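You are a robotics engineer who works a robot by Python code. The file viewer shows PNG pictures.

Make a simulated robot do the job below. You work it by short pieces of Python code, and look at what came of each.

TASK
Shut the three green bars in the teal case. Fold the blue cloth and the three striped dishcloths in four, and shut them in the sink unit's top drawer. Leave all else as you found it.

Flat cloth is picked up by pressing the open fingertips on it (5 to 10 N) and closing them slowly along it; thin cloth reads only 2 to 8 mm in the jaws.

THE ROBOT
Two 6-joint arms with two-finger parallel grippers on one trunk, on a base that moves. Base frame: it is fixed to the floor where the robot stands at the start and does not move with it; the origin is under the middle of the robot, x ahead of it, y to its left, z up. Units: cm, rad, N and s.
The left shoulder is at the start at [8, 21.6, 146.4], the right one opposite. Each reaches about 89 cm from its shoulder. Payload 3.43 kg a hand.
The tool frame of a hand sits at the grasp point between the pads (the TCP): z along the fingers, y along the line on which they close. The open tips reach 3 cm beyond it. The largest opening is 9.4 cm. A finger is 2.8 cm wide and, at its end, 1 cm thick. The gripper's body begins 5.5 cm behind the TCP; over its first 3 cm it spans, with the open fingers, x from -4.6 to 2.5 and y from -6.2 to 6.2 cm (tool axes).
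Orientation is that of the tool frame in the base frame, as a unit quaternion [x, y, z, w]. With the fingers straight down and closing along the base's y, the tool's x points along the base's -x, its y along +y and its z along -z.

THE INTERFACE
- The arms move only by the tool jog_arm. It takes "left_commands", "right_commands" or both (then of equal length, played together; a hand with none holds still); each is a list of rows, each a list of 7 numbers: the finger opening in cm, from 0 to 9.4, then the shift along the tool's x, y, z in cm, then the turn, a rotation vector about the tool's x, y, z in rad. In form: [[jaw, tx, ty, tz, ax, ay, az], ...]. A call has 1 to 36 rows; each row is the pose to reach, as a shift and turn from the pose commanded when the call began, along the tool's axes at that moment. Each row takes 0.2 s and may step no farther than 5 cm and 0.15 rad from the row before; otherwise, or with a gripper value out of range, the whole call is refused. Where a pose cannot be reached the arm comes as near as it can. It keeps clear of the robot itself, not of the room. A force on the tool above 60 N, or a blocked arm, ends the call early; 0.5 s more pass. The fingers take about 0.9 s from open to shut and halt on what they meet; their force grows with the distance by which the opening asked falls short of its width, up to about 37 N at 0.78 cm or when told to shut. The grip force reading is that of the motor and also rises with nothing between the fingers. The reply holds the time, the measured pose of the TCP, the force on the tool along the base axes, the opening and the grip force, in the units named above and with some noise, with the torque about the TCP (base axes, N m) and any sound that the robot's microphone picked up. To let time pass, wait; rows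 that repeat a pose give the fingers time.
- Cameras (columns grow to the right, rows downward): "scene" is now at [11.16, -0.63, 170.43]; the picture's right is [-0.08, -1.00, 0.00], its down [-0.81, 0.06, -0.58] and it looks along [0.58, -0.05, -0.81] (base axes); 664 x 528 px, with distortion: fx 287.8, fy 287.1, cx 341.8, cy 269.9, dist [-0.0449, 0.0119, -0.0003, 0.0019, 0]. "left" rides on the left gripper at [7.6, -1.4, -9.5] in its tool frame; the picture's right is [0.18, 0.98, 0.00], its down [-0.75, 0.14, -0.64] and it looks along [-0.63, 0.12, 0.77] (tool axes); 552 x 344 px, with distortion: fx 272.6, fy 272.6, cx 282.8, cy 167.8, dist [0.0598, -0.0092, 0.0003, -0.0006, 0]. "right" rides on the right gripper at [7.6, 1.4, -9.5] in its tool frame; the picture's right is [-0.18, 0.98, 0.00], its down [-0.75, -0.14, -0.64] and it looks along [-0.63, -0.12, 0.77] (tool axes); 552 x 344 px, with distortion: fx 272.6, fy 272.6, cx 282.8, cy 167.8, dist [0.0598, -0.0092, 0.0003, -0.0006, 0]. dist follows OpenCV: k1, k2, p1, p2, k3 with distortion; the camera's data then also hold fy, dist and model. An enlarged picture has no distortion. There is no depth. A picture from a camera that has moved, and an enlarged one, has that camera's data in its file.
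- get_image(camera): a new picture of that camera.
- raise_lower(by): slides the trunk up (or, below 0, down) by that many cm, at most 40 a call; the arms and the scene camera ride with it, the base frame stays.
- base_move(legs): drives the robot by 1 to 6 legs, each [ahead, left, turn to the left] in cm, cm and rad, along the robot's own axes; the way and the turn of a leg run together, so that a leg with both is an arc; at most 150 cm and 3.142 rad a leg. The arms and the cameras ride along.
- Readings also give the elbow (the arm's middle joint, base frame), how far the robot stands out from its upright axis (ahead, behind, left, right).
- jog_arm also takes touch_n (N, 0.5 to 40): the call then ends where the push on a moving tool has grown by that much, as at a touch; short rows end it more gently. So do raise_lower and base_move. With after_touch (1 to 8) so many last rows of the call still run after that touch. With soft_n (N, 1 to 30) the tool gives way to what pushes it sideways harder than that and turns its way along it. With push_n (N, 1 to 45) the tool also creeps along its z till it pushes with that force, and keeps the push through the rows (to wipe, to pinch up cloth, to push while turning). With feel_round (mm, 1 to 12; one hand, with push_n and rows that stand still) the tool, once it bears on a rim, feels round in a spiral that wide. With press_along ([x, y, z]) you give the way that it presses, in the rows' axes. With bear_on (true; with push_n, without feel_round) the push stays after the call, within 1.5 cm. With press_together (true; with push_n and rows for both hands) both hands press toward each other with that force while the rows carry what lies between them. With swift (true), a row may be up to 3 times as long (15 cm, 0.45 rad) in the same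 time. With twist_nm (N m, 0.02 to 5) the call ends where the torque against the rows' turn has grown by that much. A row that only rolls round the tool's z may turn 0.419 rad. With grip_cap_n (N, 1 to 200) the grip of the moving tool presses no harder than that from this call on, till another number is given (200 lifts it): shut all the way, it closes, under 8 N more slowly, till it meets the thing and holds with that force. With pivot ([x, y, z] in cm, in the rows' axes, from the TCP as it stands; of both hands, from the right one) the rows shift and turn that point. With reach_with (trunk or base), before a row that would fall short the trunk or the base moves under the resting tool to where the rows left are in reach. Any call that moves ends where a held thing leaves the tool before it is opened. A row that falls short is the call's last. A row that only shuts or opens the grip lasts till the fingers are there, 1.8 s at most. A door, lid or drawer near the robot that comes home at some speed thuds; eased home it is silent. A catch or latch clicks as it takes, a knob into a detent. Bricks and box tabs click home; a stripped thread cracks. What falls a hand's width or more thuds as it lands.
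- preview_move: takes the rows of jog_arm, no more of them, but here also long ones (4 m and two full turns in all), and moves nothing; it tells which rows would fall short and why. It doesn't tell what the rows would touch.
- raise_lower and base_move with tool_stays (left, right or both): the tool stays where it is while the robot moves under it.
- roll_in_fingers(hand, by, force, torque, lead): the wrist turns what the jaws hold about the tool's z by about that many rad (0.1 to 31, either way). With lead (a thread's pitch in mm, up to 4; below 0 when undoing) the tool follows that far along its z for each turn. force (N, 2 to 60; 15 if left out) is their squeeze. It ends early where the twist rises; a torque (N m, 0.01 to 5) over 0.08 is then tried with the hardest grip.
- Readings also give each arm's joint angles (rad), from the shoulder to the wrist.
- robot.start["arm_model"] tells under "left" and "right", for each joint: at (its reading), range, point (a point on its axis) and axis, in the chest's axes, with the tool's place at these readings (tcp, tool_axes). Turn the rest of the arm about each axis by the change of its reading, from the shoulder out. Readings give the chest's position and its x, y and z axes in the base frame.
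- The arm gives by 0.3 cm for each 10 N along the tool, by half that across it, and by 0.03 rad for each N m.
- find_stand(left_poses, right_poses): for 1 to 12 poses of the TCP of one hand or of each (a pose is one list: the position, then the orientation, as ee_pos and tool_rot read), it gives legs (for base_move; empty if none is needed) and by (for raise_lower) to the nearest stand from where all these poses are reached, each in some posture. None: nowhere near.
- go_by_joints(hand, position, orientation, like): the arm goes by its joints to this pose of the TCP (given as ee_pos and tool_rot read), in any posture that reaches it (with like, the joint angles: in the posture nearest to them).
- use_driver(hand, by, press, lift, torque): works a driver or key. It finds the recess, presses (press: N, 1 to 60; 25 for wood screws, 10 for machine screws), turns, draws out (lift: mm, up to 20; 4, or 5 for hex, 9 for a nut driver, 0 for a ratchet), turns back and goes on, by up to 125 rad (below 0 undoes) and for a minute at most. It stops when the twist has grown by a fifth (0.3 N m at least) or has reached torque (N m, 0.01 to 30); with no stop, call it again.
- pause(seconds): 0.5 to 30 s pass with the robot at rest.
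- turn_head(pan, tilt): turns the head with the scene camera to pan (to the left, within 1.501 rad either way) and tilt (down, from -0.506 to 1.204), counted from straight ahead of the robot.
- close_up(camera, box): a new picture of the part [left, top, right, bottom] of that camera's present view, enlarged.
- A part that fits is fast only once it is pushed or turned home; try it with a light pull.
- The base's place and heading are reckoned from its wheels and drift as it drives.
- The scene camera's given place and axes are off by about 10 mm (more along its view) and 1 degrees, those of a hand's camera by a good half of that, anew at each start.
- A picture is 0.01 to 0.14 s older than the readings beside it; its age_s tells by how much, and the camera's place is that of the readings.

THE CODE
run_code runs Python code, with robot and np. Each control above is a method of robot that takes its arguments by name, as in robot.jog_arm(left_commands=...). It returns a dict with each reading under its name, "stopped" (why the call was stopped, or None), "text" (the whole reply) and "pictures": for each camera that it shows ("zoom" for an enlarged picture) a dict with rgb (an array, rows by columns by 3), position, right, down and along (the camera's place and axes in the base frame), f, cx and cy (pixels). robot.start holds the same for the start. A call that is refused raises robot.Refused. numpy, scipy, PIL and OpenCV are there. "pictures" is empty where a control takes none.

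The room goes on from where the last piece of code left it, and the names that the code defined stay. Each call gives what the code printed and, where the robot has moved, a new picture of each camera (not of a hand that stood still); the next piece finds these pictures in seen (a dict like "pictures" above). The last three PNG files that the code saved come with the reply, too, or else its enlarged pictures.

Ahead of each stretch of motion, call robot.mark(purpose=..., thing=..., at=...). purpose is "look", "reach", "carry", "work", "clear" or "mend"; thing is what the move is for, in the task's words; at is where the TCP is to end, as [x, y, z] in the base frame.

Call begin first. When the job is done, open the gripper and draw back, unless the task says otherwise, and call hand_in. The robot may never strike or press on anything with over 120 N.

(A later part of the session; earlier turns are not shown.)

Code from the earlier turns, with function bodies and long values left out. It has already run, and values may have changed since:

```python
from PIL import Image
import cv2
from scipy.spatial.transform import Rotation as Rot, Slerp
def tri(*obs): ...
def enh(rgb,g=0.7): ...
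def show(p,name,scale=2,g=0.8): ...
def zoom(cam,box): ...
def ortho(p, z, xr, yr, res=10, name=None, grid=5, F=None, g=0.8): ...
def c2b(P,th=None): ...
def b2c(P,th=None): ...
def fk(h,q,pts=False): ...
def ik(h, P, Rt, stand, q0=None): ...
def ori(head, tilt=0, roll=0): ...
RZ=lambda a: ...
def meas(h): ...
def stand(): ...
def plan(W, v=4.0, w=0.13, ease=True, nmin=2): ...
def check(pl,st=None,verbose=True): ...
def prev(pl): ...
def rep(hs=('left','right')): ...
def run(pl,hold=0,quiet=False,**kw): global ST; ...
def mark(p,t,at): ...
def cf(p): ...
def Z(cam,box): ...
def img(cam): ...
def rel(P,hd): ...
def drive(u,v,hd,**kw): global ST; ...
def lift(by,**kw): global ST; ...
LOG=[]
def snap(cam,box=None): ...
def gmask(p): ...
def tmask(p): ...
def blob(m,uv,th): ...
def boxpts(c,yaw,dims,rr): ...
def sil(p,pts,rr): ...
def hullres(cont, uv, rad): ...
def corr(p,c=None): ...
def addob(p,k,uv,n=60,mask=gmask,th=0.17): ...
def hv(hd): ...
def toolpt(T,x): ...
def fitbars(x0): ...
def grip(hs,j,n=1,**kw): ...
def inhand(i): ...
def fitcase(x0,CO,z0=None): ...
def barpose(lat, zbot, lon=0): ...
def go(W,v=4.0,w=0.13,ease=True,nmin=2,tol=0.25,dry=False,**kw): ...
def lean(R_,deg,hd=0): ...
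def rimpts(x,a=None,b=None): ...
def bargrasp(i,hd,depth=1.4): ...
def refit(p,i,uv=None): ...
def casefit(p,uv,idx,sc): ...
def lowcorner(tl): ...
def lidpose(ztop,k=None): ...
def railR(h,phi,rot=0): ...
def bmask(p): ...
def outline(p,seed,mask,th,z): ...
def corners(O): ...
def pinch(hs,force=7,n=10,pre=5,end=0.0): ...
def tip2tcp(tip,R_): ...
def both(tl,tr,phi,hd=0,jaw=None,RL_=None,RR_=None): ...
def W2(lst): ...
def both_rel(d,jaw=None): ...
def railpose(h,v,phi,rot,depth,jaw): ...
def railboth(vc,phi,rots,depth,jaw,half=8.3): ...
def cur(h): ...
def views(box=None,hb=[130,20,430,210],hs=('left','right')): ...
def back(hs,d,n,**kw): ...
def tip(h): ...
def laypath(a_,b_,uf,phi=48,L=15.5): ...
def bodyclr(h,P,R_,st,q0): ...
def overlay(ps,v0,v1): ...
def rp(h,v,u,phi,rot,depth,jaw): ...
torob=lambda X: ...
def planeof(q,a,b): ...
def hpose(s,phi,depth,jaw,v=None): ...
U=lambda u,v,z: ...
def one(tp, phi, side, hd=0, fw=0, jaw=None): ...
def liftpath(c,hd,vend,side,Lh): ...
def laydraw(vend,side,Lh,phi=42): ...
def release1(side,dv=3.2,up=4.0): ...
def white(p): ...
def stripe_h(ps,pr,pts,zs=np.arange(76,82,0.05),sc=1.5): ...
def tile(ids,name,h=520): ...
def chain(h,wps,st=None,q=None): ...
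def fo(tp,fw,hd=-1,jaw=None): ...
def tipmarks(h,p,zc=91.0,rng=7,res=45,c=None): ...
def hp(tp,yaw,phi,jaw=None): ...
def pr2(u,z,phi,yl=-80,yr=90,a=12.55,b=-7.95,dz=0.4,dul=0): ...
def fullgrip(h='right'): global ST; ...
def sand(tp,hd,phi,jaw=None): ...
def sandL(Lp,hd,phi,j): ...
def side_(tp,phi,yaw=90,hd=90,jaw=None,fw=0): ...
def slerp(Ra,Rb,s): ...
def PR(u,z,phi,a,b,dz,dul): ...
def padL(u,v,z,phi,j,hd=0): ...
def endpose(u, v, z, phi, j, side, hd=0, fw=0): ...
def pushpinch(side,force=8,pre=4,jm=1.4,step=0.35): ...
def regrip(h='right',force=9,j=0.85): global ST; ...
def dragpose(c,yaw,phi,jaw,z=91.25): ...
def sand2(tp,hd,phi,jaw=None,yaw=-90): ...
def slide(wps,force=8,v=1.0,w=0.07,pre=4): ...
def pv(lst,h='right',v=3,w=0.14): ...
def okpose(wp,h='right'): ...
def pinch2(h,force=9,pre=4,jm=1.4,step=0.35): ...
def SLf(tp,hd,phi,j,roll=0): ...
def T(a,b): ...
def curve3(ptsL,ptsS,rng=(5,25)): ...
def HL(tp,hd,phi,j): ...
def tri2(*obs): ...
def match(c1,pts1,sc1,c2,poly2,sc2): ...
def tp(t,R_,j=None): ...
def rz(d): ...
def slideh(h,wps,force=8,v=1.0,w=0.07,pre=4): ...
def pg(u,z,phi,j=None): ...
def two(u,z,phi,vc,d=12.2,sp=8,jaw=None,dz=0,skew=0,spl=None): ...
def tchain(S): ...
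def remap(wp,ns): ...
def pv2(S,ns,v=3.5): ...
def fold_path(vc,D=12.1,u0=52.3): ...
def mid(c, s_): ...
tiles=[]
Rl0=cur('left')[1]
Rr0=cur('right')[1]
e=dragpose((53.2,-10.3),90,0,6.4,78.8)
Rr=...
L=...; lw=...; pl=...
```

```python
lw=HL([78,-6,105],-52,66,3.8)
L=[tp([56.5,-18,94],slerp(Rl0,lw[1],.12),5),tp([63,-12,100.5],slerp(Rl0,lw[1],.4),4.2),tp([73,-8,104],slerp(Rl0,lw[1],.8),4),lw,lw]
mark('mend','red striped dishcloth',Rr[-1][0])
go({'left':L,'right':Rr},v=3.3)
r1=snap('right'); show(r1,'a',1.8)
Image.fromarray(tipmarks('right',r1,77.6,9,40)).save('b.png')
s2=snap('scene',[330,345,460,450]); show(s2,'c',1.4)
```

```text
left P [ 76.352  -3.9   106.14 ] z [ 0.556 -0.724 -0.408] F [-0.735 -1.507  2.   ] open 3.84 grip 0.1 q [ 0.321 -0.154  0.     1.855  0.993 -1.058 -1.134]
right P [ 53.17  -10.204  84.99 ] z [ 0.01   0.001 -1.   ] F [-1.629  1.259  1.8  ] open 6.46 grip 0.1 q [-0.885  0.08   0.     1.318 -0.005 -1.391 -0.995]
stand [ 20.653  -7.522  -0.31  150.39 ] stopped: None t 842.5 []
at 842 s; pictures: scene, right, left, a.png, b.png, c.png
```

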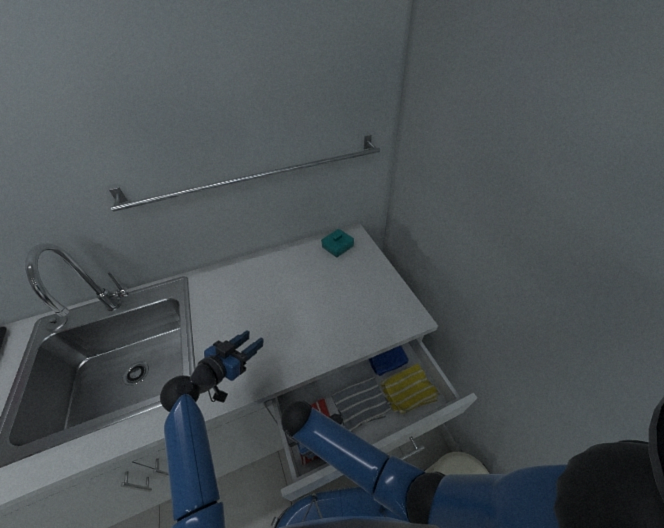

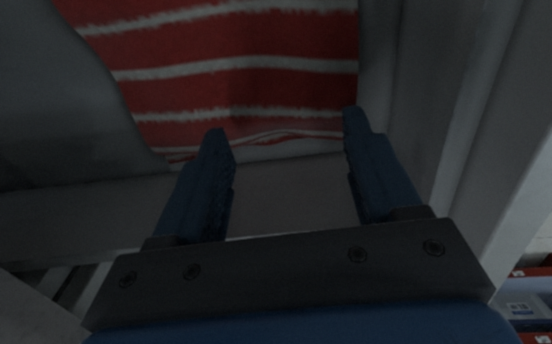

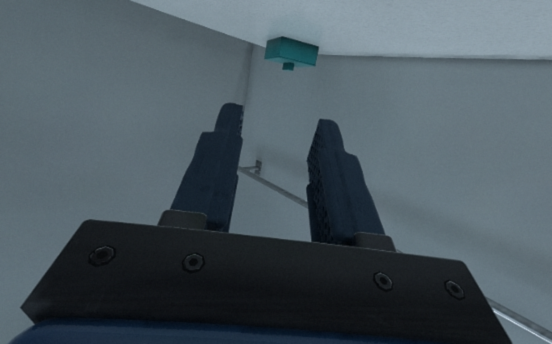

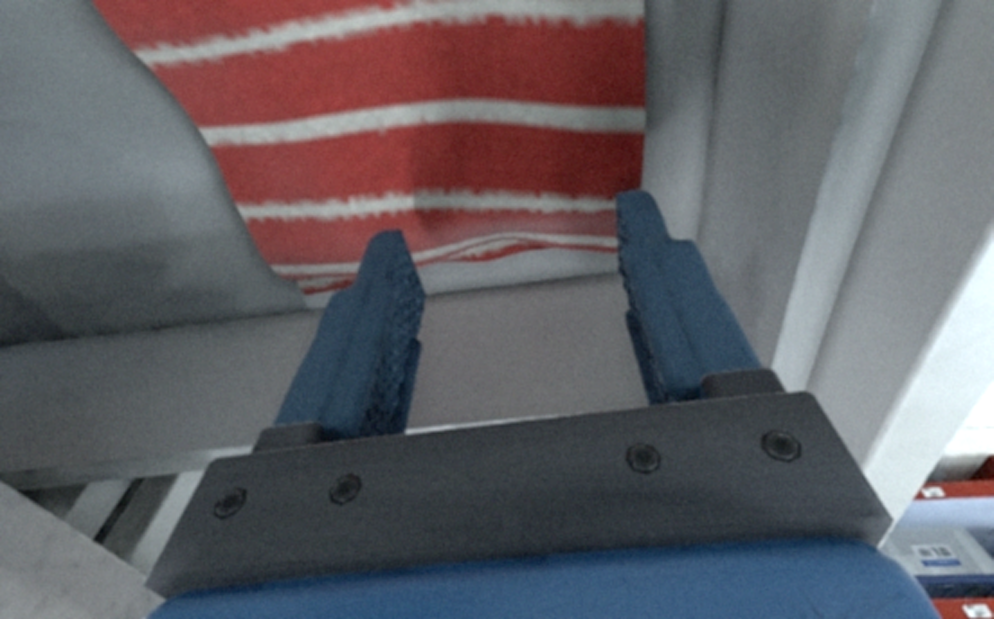

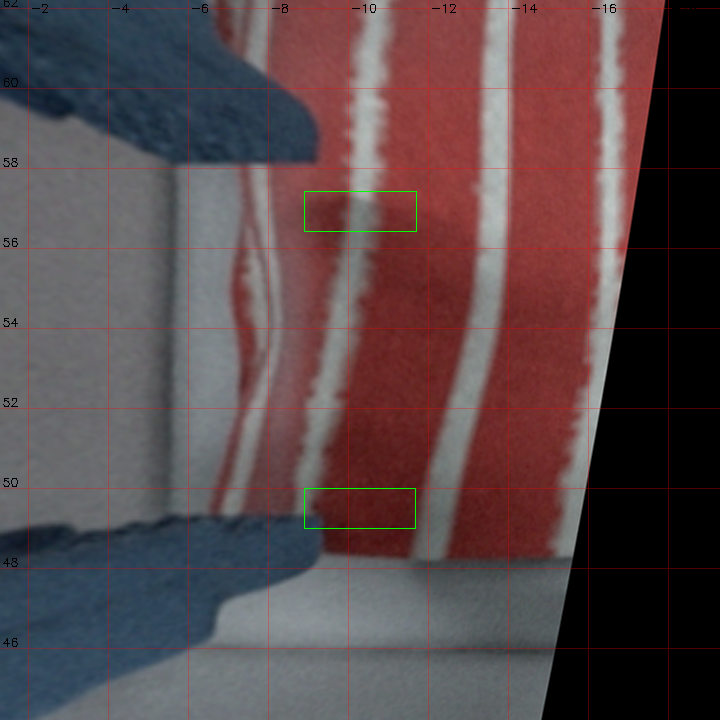

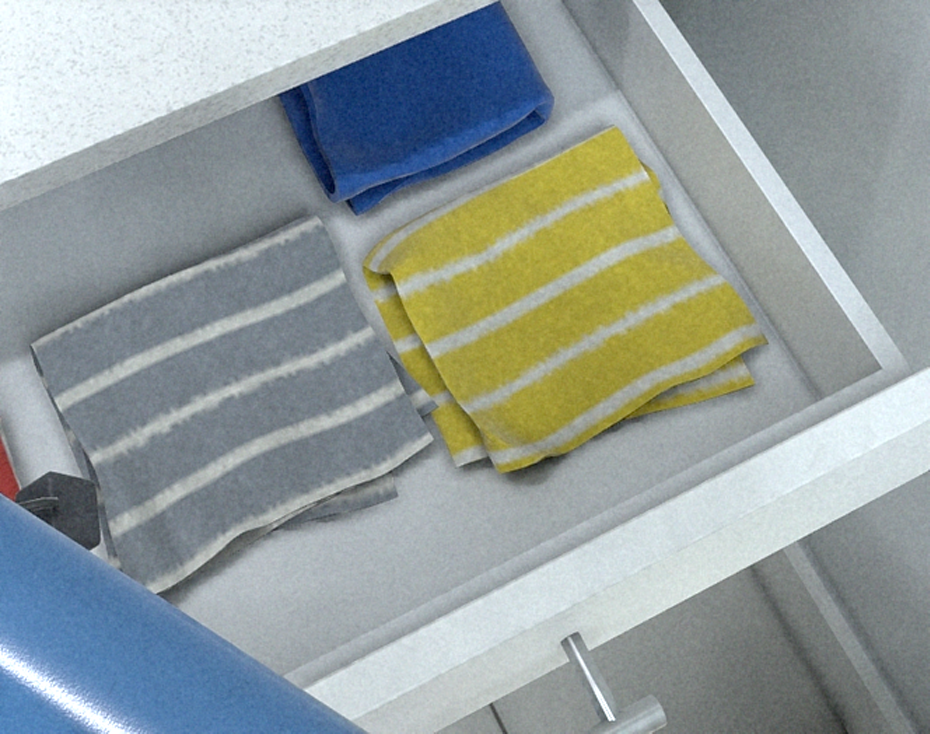

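```python
e=dragpose((53.7,-10.4),90,0,6.4,78.2)
mark('mend','red striped dishcloth',e[0])
go({'right':[e]},v=1.5)
pinch2('right',force=8,pre=5)
r1=snap('right'); show(r1,'a',1.8)
```

```text
right P [ 53.757 -10.334  81.15 ] z [ 0.007  0.001 -1.   ] F [-1.792  3.51   0.3  ] open 6.37 grip 0.0 q [-0.873  0.136  0.     1.121 -0.003 -1.25  -1.007]
stand [ 20.733  -7.464  -0.31  150.39 ] stopped: None t 844.0 []
right P [ 53.892 -10.314  80.49 ] z [ 0.013  0.    -1.   ] F [ 0.138 -0.426 11.5  ] open 1.17 grip 31.6 q [-0.873  0.15   0.     1.079 -0.007 -1.218 -1.005]
stand [ 20.647  -7.501  -0.31  150.4  ] stopped: None t 851.8 []
at 852 s; pictures: scene, right, a.png
```

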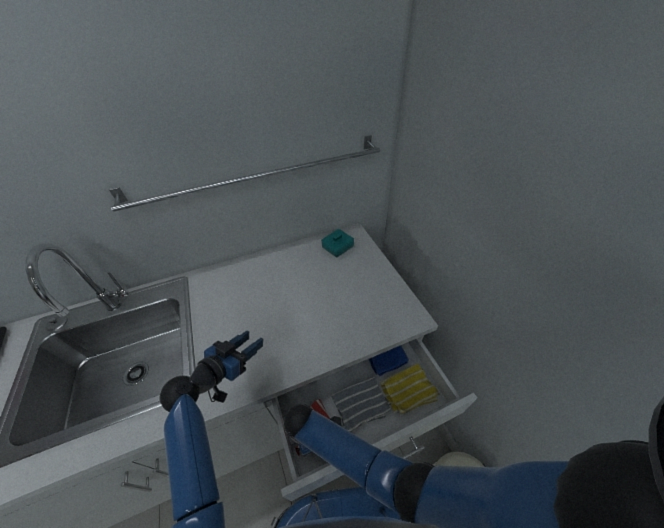

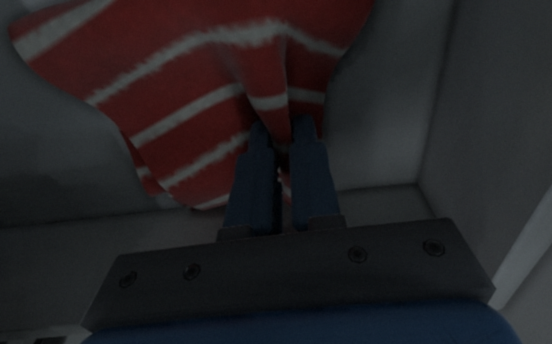

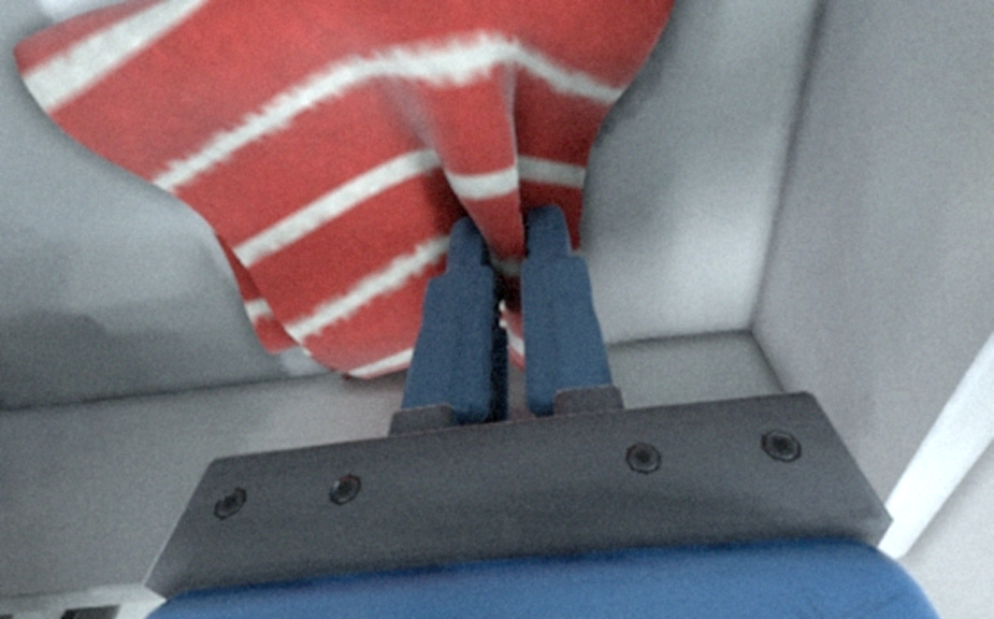

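```python
Rr=[hp([53.9,-10.6,84],90,2),hp([54.5,-12,96],90,9),hp([60,-16,107],90,22),hp([70,-21,115],90,35),hp([81,-24,119],90,40)]
pl=go({'right':Rr},v=3,dry=True)
mark('mend','red striped dishcloth',Rr[-1][0])
go({'right':Rr[:2]},v=2.6)
r1=snap('right'); show(r1,'a',1.8)
s2=snap('scene',[250,350,400,490]); show(s2,'b',1.4)
```

```text
right n 22 err 0.00 row 0 wrist min -1.81 max -1.24 elbow 1.12..2.18 q end [-0.455  0.425  0.     1.862 -0.093 -1.595 -1.461]
right rows 22 ik err 0.00 max dq 0.13 q end [-0.455  0.425  0.     1.862 -0.093 -1.595 -1.461] elbow [ 39.812 -27.819 118.936] arm low over counter 136.5 cam low 90.7
every row is in reach
right P [ 54.046 -12.027  98.65 ] z [ 0.146 -0.001 -0.989] F [-0.634  1.816 -0.6  ] open 0.6 grip 25.9 q [-0.873 -0.019  0.     1.857 -0.08  -1.716 -1.023]
stand [ 20.701  -7.479  -0.31  150.39 ] stopped: None t 854.0 []
at 854 s; pictures: scene, right, a.png, b.png
```

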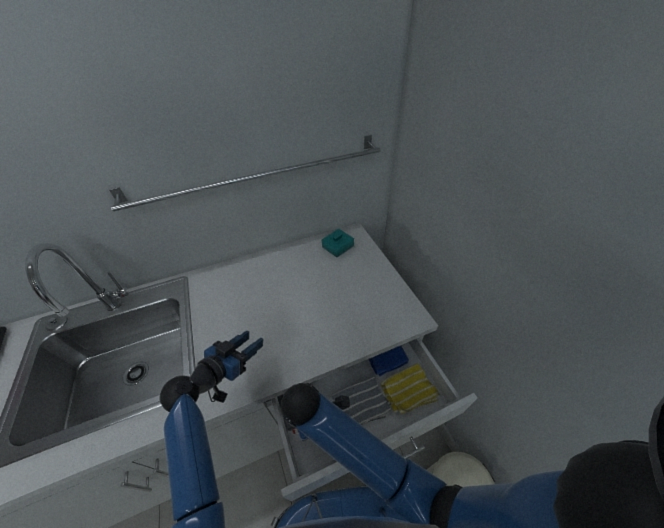

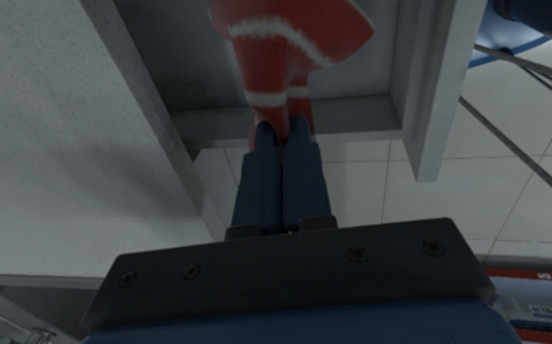

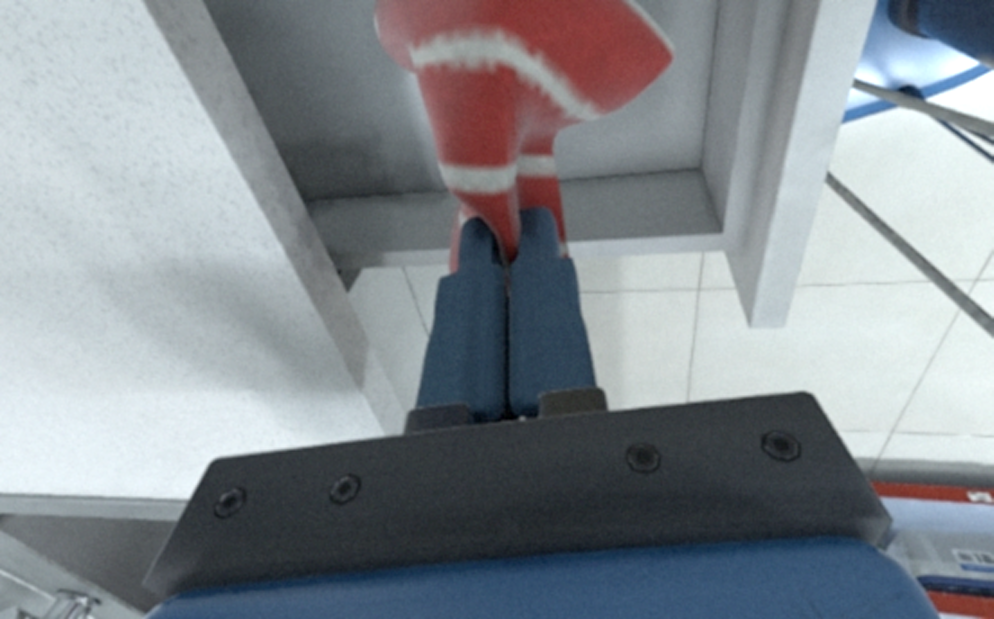

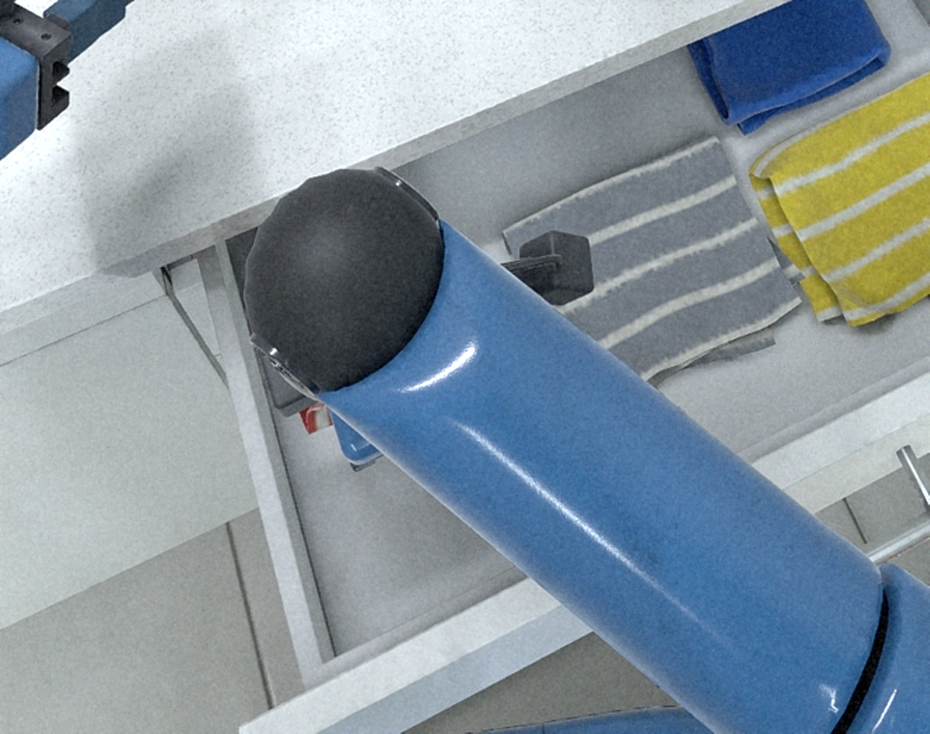

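```python
Rr=[hp([59,-15.5,107],90,22),hp([69,-21,118],90,35),hp([83,-24,122],90,40)]
go({'right':Rr},v=3)
l1=snap('left'); show(l1,'a',1.8)
s2=snap('scene',[260,230,400,370]); show(s2,'b',1.4)
r1=snap('right'); show(r1,'c',1.8)
```

```text
right P [ 80.912 -24.055 124.35 ] z [ 0.647 -0.001 -0.762] F [-2.265  4.391  2.2  ] open 0.55 grip 24.4 q [-0.449  0.511  0.     1.829 -0.091 -1.641 -1.473]
stand [ 20.71   -7.481  -0.31  150.39 ] stopped: None t 858.4 []
at 859 s; pictures: scene, right, a.png, b.png, c.png
```

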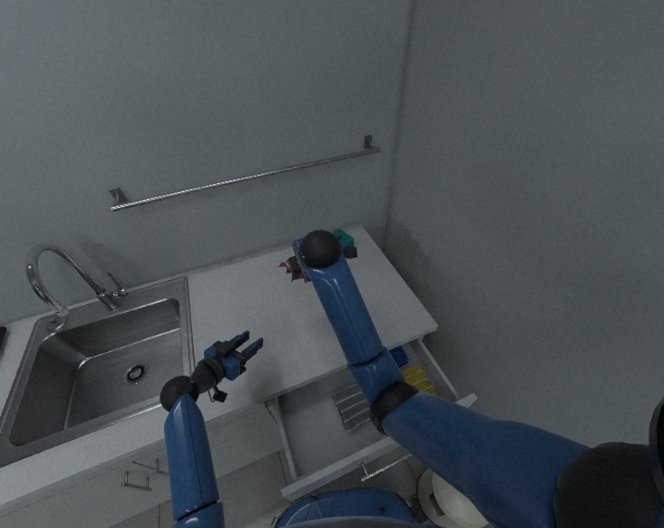

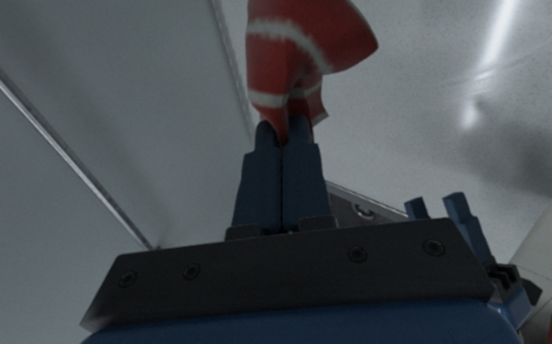

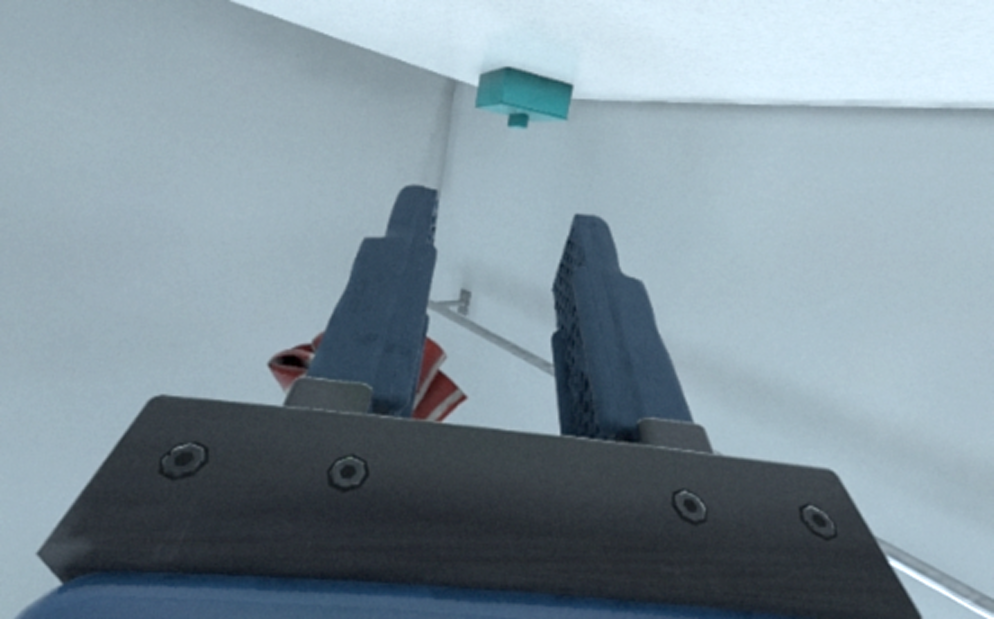

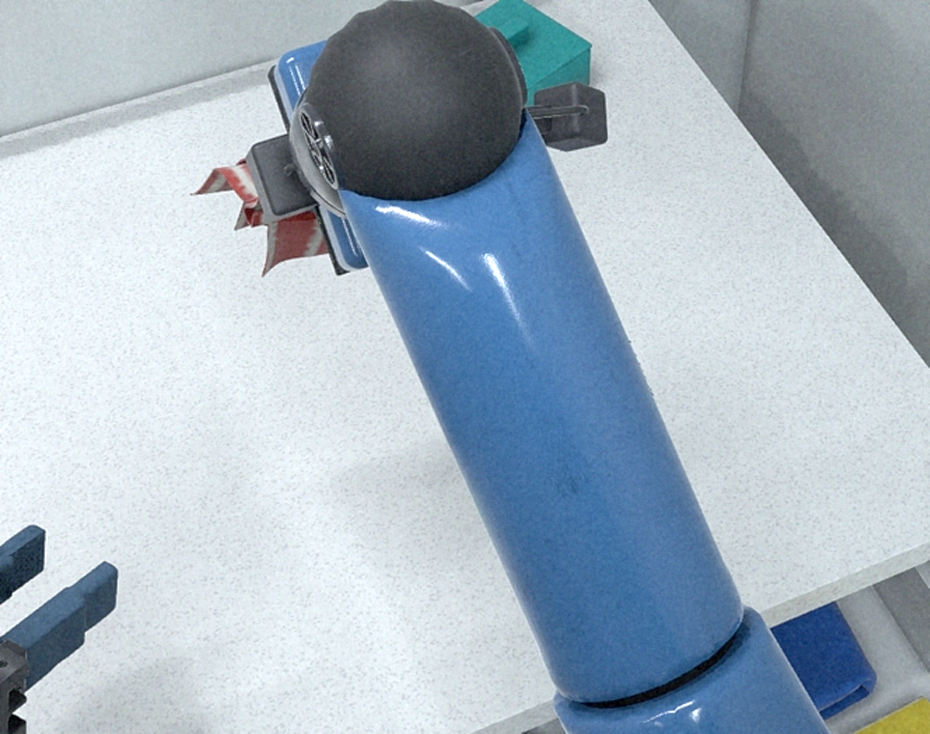

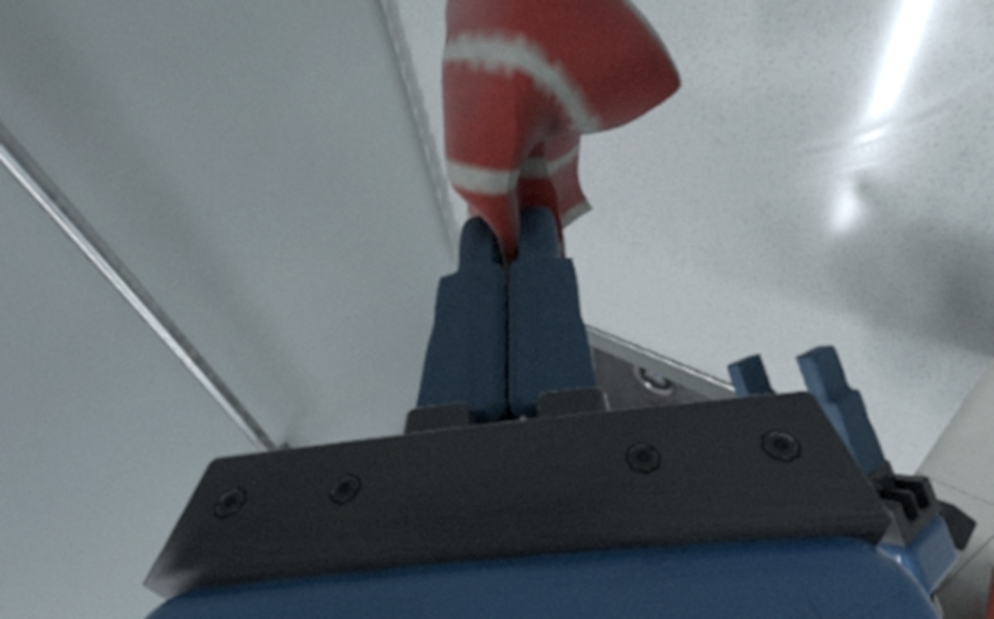

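```python
Rr=[hp([84,-22.5,108.5],90,40)]
mark('mend','red striped dishcloth',Rr[-1][0])
go({'right':Rr},v=3)
l1=snap('left'); show(l1,'a',1.8)
s2=snap('scene',[265,265,335,335]); show(s2,'b',1.4)
l2=snap('left',[130,40,330,220]); show(l2,'c',1.8)
```

```text
right P [ 82.015 -22.524 110.89 ] z [ 0.647 -0.001 -0.762] F [-2.545  3.219  0.6  ] open 0.55 grip 25.0 q [-0.476  0.379  0.     1.576 -0.113 -1.26  -1.41 ]
stand [ 20.72   -7.482  -0.31  150.39 ] stopped: None t 860.9 []
at 861 s; pictures: scene, right, a.png, b.png, c.png
```

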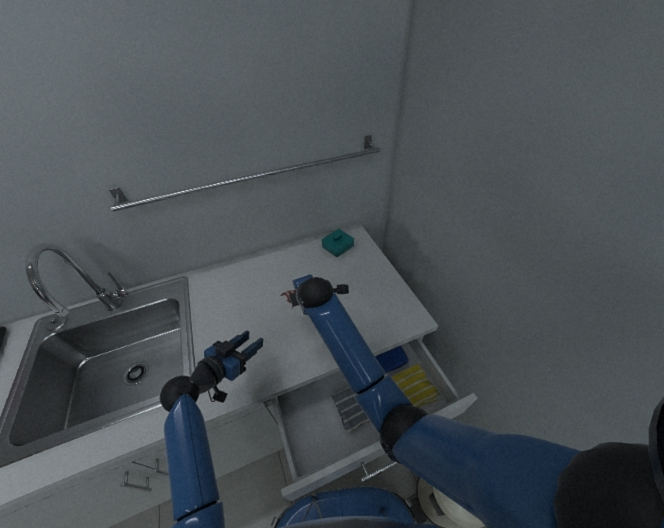

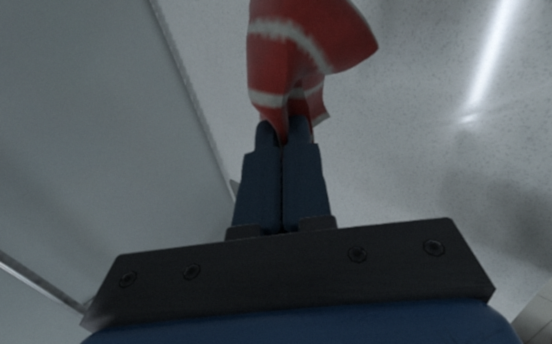

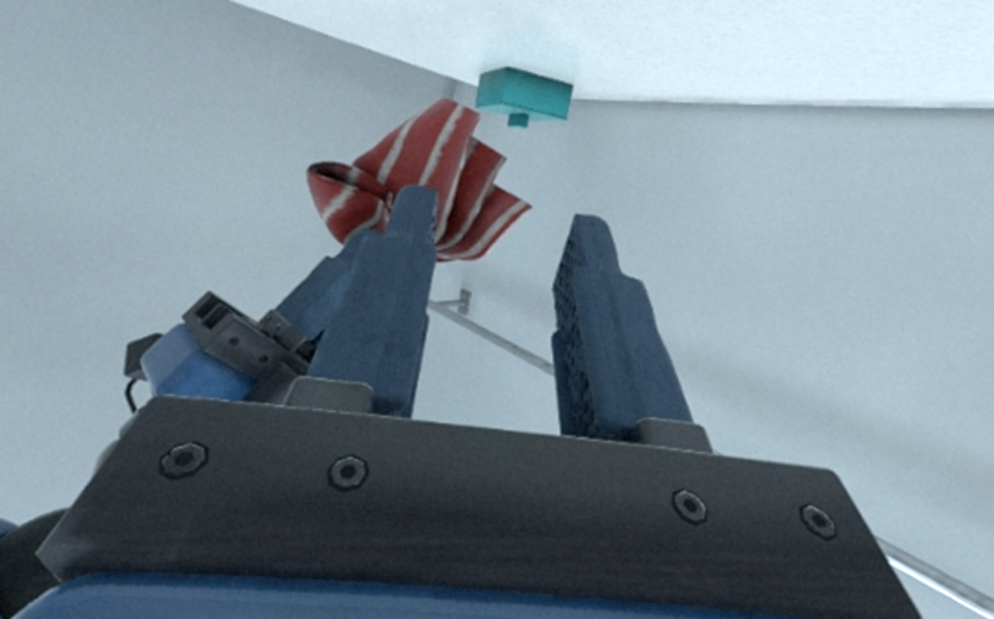

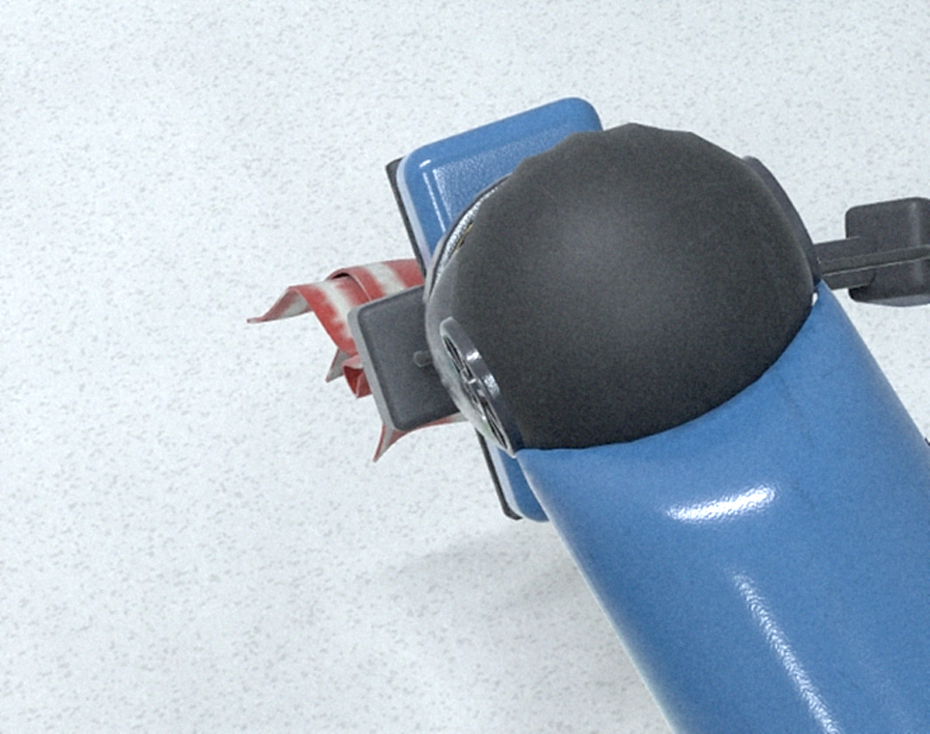

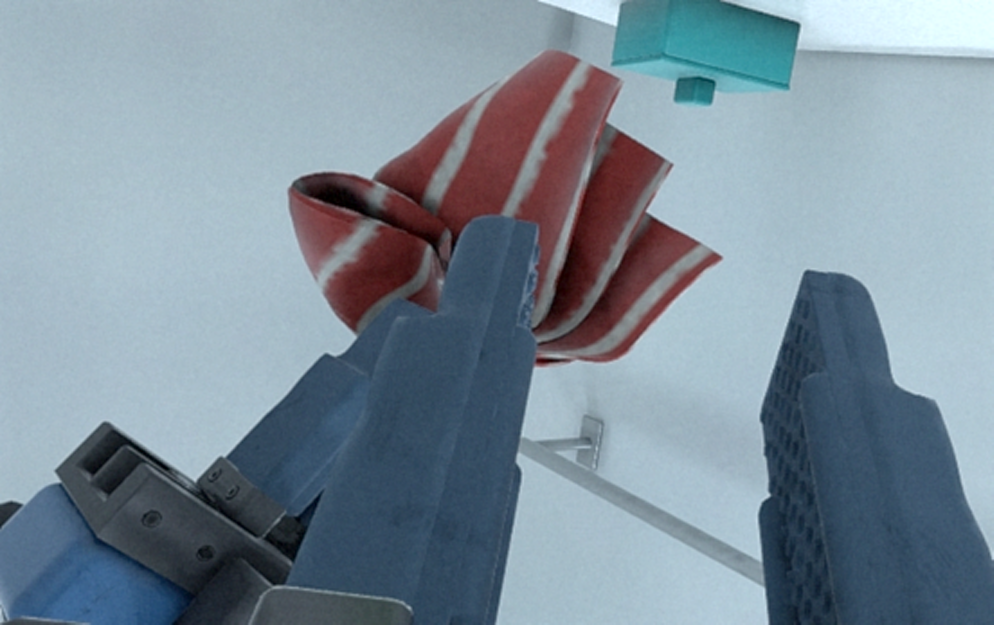

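```python
cs=corr(s2); cl=corr(l2)
K,e_=tri2((cs,248/1.4,322/1.4),(cl,721/1.8,258/1.8)); print('K',K,e_)
for q in [(327,381),(360,398),(375,460)]:
    for nm,l_ in (('b',(672,165)),('c',(622,80))): print(q,nm,tri2((cs,q[0]/1.4,q[1]/1.4),(cl,l_[0]/1.8,l_[1]/1.8)))
print('hem'); match(cs,[(268,310),(290,287),(305,290),(330,335)],1.4,cl,[(721,258),(680,297),(640,338),(615,360),(570,360),(540,355)],1.8)
print('crease'); match(cs,[(275,322),(305,312)],1.4,cl,[(721,258),(680,230),(650,215)],1.8)
a=snap('left',[230,70,320,160]); show(a,'a',1.8)
b=snap('scene',[275,283,310,318]); show(b,'b',1.2)
```

```text
K [ 89.549 -16.069 104.669] 0.04562329144766776
(327, 381) b (array([ 88.411, -17.768, 102.209]), 0.0849915071125661)
(327, 381) c (array([ 88.103, -18.526, 100.731]), 1.2575064727909187)
(360, 398) b (array([ 88.135, -18.204, 101.956]), 0.64319433069837)
(360, 398) c (array([ 87.903, -19.034, 100.418]), 0.7022007672025735)
(375, 460) b (array([ 86.647, -17.543, 101.684]), 1.35893667792849)
(375, 460) c (array([ 86.514, -18.407, 100.153]), 0.08462098495515925)
hem
(268, 310) [([88.0, -16.6, 106.8], [659.0, 319.0], 0.0)]
(290, 287) [([87.6, -17.3, 107.9], [628.0, 348.0], 0.0)]
(305, 290) [([86.9, -17.7, 108.3], [602.0, 360.0], 0.02)]
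(330, 335) [([85.1, -17.9, 108.3], [551.0, 357.0], 0.01)]
crease
(275, 322) [([89.4, -16.9, 104.4], [700.0, 244.0], 0.0)]
(305, 312) [([89.5, -17.8, 104.2], [684.0, 233.0], 0.01)]
at 861 s; pictures: a.png, b.png
```

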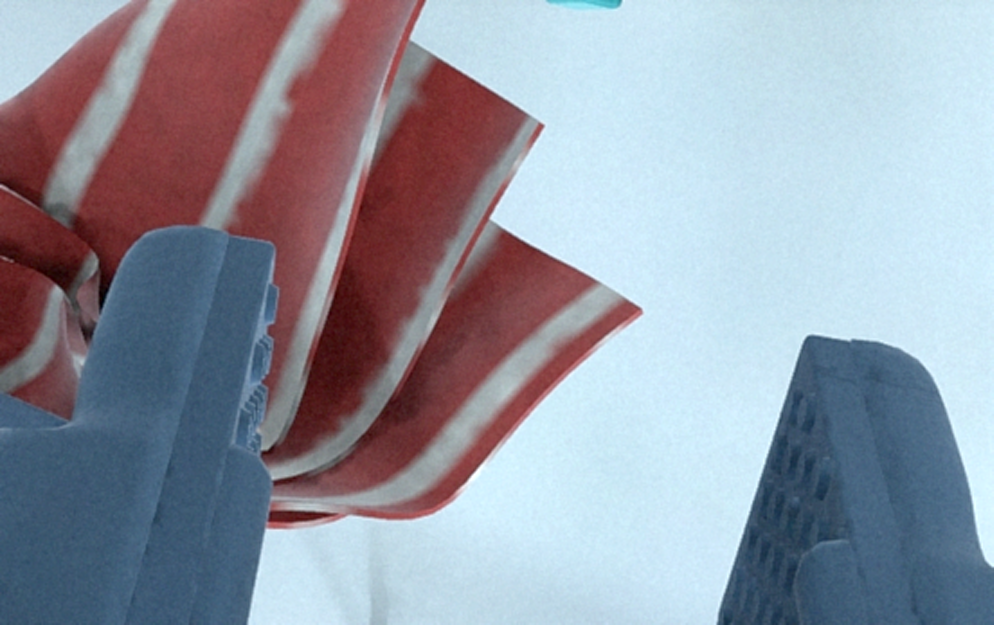

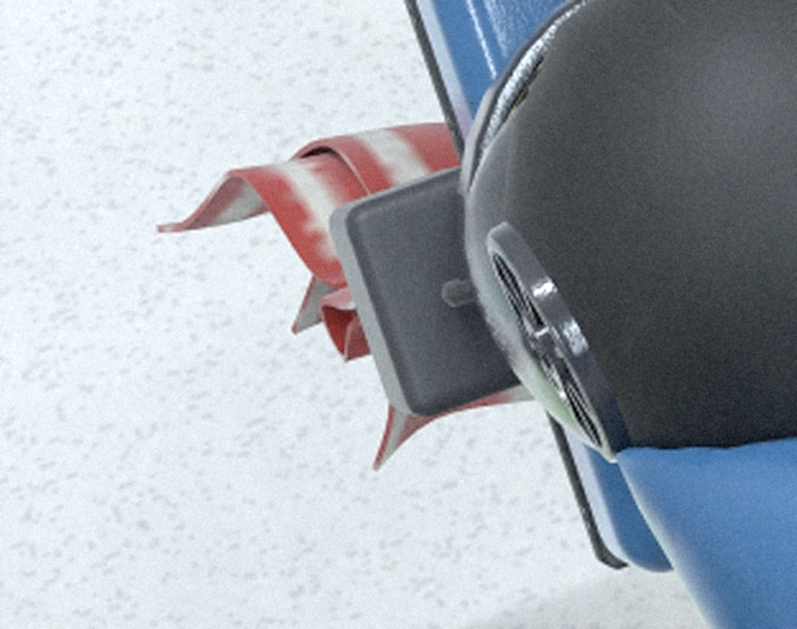

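```python
def rx(d): return Rot.from_euler('x',d,degrees=True).as_matrix()
def roll(R_,d): return R_@rz(d)
Rr0=cur('right')[1]; tr=tip('right'); A_=rz(22)@rx(88)
Rr1=A_@Rr0; tr1=np.array([81,-26,106.5])
K3=tr1+A_@(np.array([86.5,-18.4,100.2])-tr); print('K3 after',K3,'hem dir',A_@np.array([-0.33,-0.08,0.94]))
Rl0=cur('left')[1]
Rl1=roll(HL([0,0,0],-80,80,0)[1],180)
for sg in (1,-1):
    mids=[roll(slerp(Rl0,HL([0,0,0],-80,80,0)[1],s_),sg*180*s_) for s_ in (.3,.6,.85)]
    L=[tp([78.5,-6.5,106.5],mids[0],3.4),tp([79,-7,108],mids[1],3),tp([79.3,-8,109],mids[2],2.8)]
    Rr=[tp(tr+(tr1-tr)*s_,slerp(Rr0,Rr1,s_)) for s_ in (.35,.7,1)]
    print(sg); pl=go({'left':L,'right':Rr},v=3,w=0.14,dry=True)
```

```text
K3 after [ 80.157 -17.24  110.308] hem dir [ 0.047 -0.997 -0.047]
1
left n 24 err 15.48 row 23 wrist min -1.36 max -1.06 elbow 1.71..2.06 q end [ 0.093 -0.062  0.     2.061  0.619 -1.145 -3.002]
right n 24 err 1.11 row 23 wrist min -1.53 max -1.26 elbow 0.22..1.58 q end [ 0.022  0.802  0.     0.218  1.535 -1.532 -2.144]
left rows 24 ik err 15.48 max dq 0.14 q end [ 0.093 -0.062  0.     2.061  0.619 -1.145 -3.002] elbow [ 36.317  10.307 114.008] arm low over counter 114.2 cam low 103.2
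right rows 24 ik err 1.11 max dq 0.31 q end [ 0.022  0.802  0.     0.218  1.535 -1.532 -2.144] elbow [ 48.815 -39.76  127.875] arm low over counter 108.1 cam low 99.2
left hand would fall short: row 16, 17, 18, 19, 20, 21, 22, 23, 24 (row 16: joint 6 at its end (1 is at the shoulder); short by 0.1 cm and 0.157 rad; another posture of the arm reaches the last pose; with reach_with the robot looks for a place from which the rows are in reach)
right hand would fall short: row 23, 24 (row 23: the arm is stretched; short by 0.4 cm and 0.052 rad; the last pose is in reach with the trunk moved by -15.0 cm; with reach_with the robot looks for a place from which the rows are in reach)
-1
left n 22 err 0.00 row 21 wrist min -1.44 max -1.06 elbow 1.57..1.86 q end [ 0.404  0.092  0.     1.571  1.345 -1.443  1.231]
right n 22 err 1.11 row 21 wrist min -1.53 max -1.26 elbow 0.22..1.58 q end [ 0.022  0.802  0.     0.218  1.535 -1.532 -2.144]
left rows 22 ik err 0.00 max dq 0.12 q end [ 0.404  0.092  0.     1.571  1.345 -1.443  1.231] elbow [ 41.877  11.281 114.662] arm low over counter 113.9 cam low 103.2
right rows 22 ik err 1.11 max dq 0.36 q end [ 0.022  0.802  0.     0.218  1.535 -1.532 -2.144] elbow [ 48.815 -39.76  127.876] arm low over counter 108.1 cam low 99.2
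right hand would fall short: row 21, 22 (row 21: the arm is stretched; short by 0.4 cm and 0.052 rad; the last pose is in reach with the trunk moved by -15.0 cm; with reach_with the robot looks for a place from which the rows are in reach)
at 861 s; pictures: scene
```

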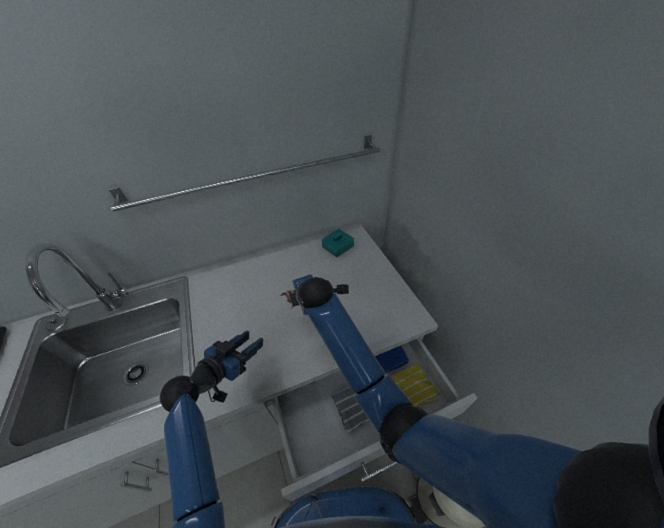

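```python
A_=rz(16)@rx(88); Rr1=A_@Rr0; tr1=np.array([77,-27,109.5])
K3=tr1+A_@(np.array([86.5,-18.4,100.2])-tr); print('K3 after',K3,'hem dir',A_@np.array([-0.33,-0.08,0.94]))
Rb=HL([0,0,0],-84,80,0)[1]
mids=[roll(slerp(Rl0,Rb,s_),-180*s_) for s_ in (.3,.6,.9)]
L=[tp([78,-7.5,107.5],mids[0],3.4),tp([77.5,-9,110],mids[1],3),tp([77,-10.5,112],mids[2],2.8)]
Rr=[tp(tr+(tr1-tr)*s_,slerp(Rr0,Rr1,s_)) for s_ in (.35,.7,1)]
pl=go({'left':L,'right':Rr},v=3,w=0.14,dry=True)
```

```text
K3 after [ 77.077 -18.2   113.308] hem dir [-0.058 -0.997 -0.047]
left n 23 err 0.00 row 22 wrist min -1.49 max -1.06 elbow 1.67..1.86 q end [ 0.352  0.08   0.     1.671  1.354 -1.494  1.463]
right n 23 err 0.00 row 20 wrist min -1.52 max -1.26 elbow 0.98..1.61 q end [ 0.066  0.428  0.     0.978  1.552 -1.523 -1.757]
left rows 23 ik err 0.00 max dq 0.13 q end [ 0.352  0.08   0.     1.671  1.354 -1.494  1.463] elbow [ 41.466  10.899 114.579] arm low over counter 114.6 cam low 103.2
right rows 23 ik err 0.00 max dq 0.09 q end [ 0.066  0.428  0.     0.978  1.552 -1.523 -1.757] elbow [ 38.867 -37.202 118.968] arm low over counter 110.1 cam low 102.2
every row is in reach
at 861 s; pictures: scene
```

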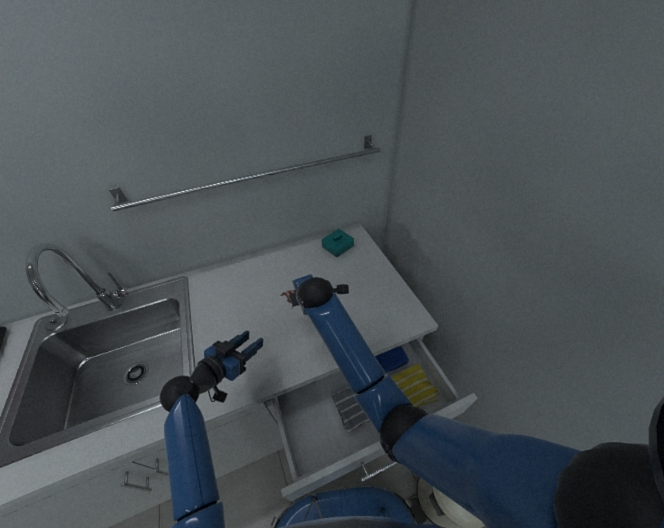

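```python
mark('mend','red striped dishcloth',L[-1][0])
go({'left':L,'right':Rr},v=3,w=0.14)
l2=snap('left',[170,0,400,200]); show(l2,'a',1.8)
s2=snap('scene',[275,295,345,365]); show(s2,'b',1.4)
r2=snap('right'); show(r2,'c',1.8)
```

```text
left P [ 76.627  -7.543 112.43 ] z [ 0.156 -0.969 -0.194] F [-0.428 -3.475  1.2  ] open 2.94 grip 0.0 q [ 0.354  0.082  0.     1.662  1.36  -1.494  1.459]
right P [ 75.717 -29.748 109.67 ] z [ 0.411  0.912 -0.024] F [-3.146  3.918 -0.3  ] open 0.55 grip 24.2 q [ 0.066  0.421  0.     0.993  1.555 -1.52  -1.752]
stand [ 20.73   -7.484  -0.31  150.39 ] stopped: None t 866.4 []
at 867 s; pictures: scene, right, left, a.png, b.png, c.png
```

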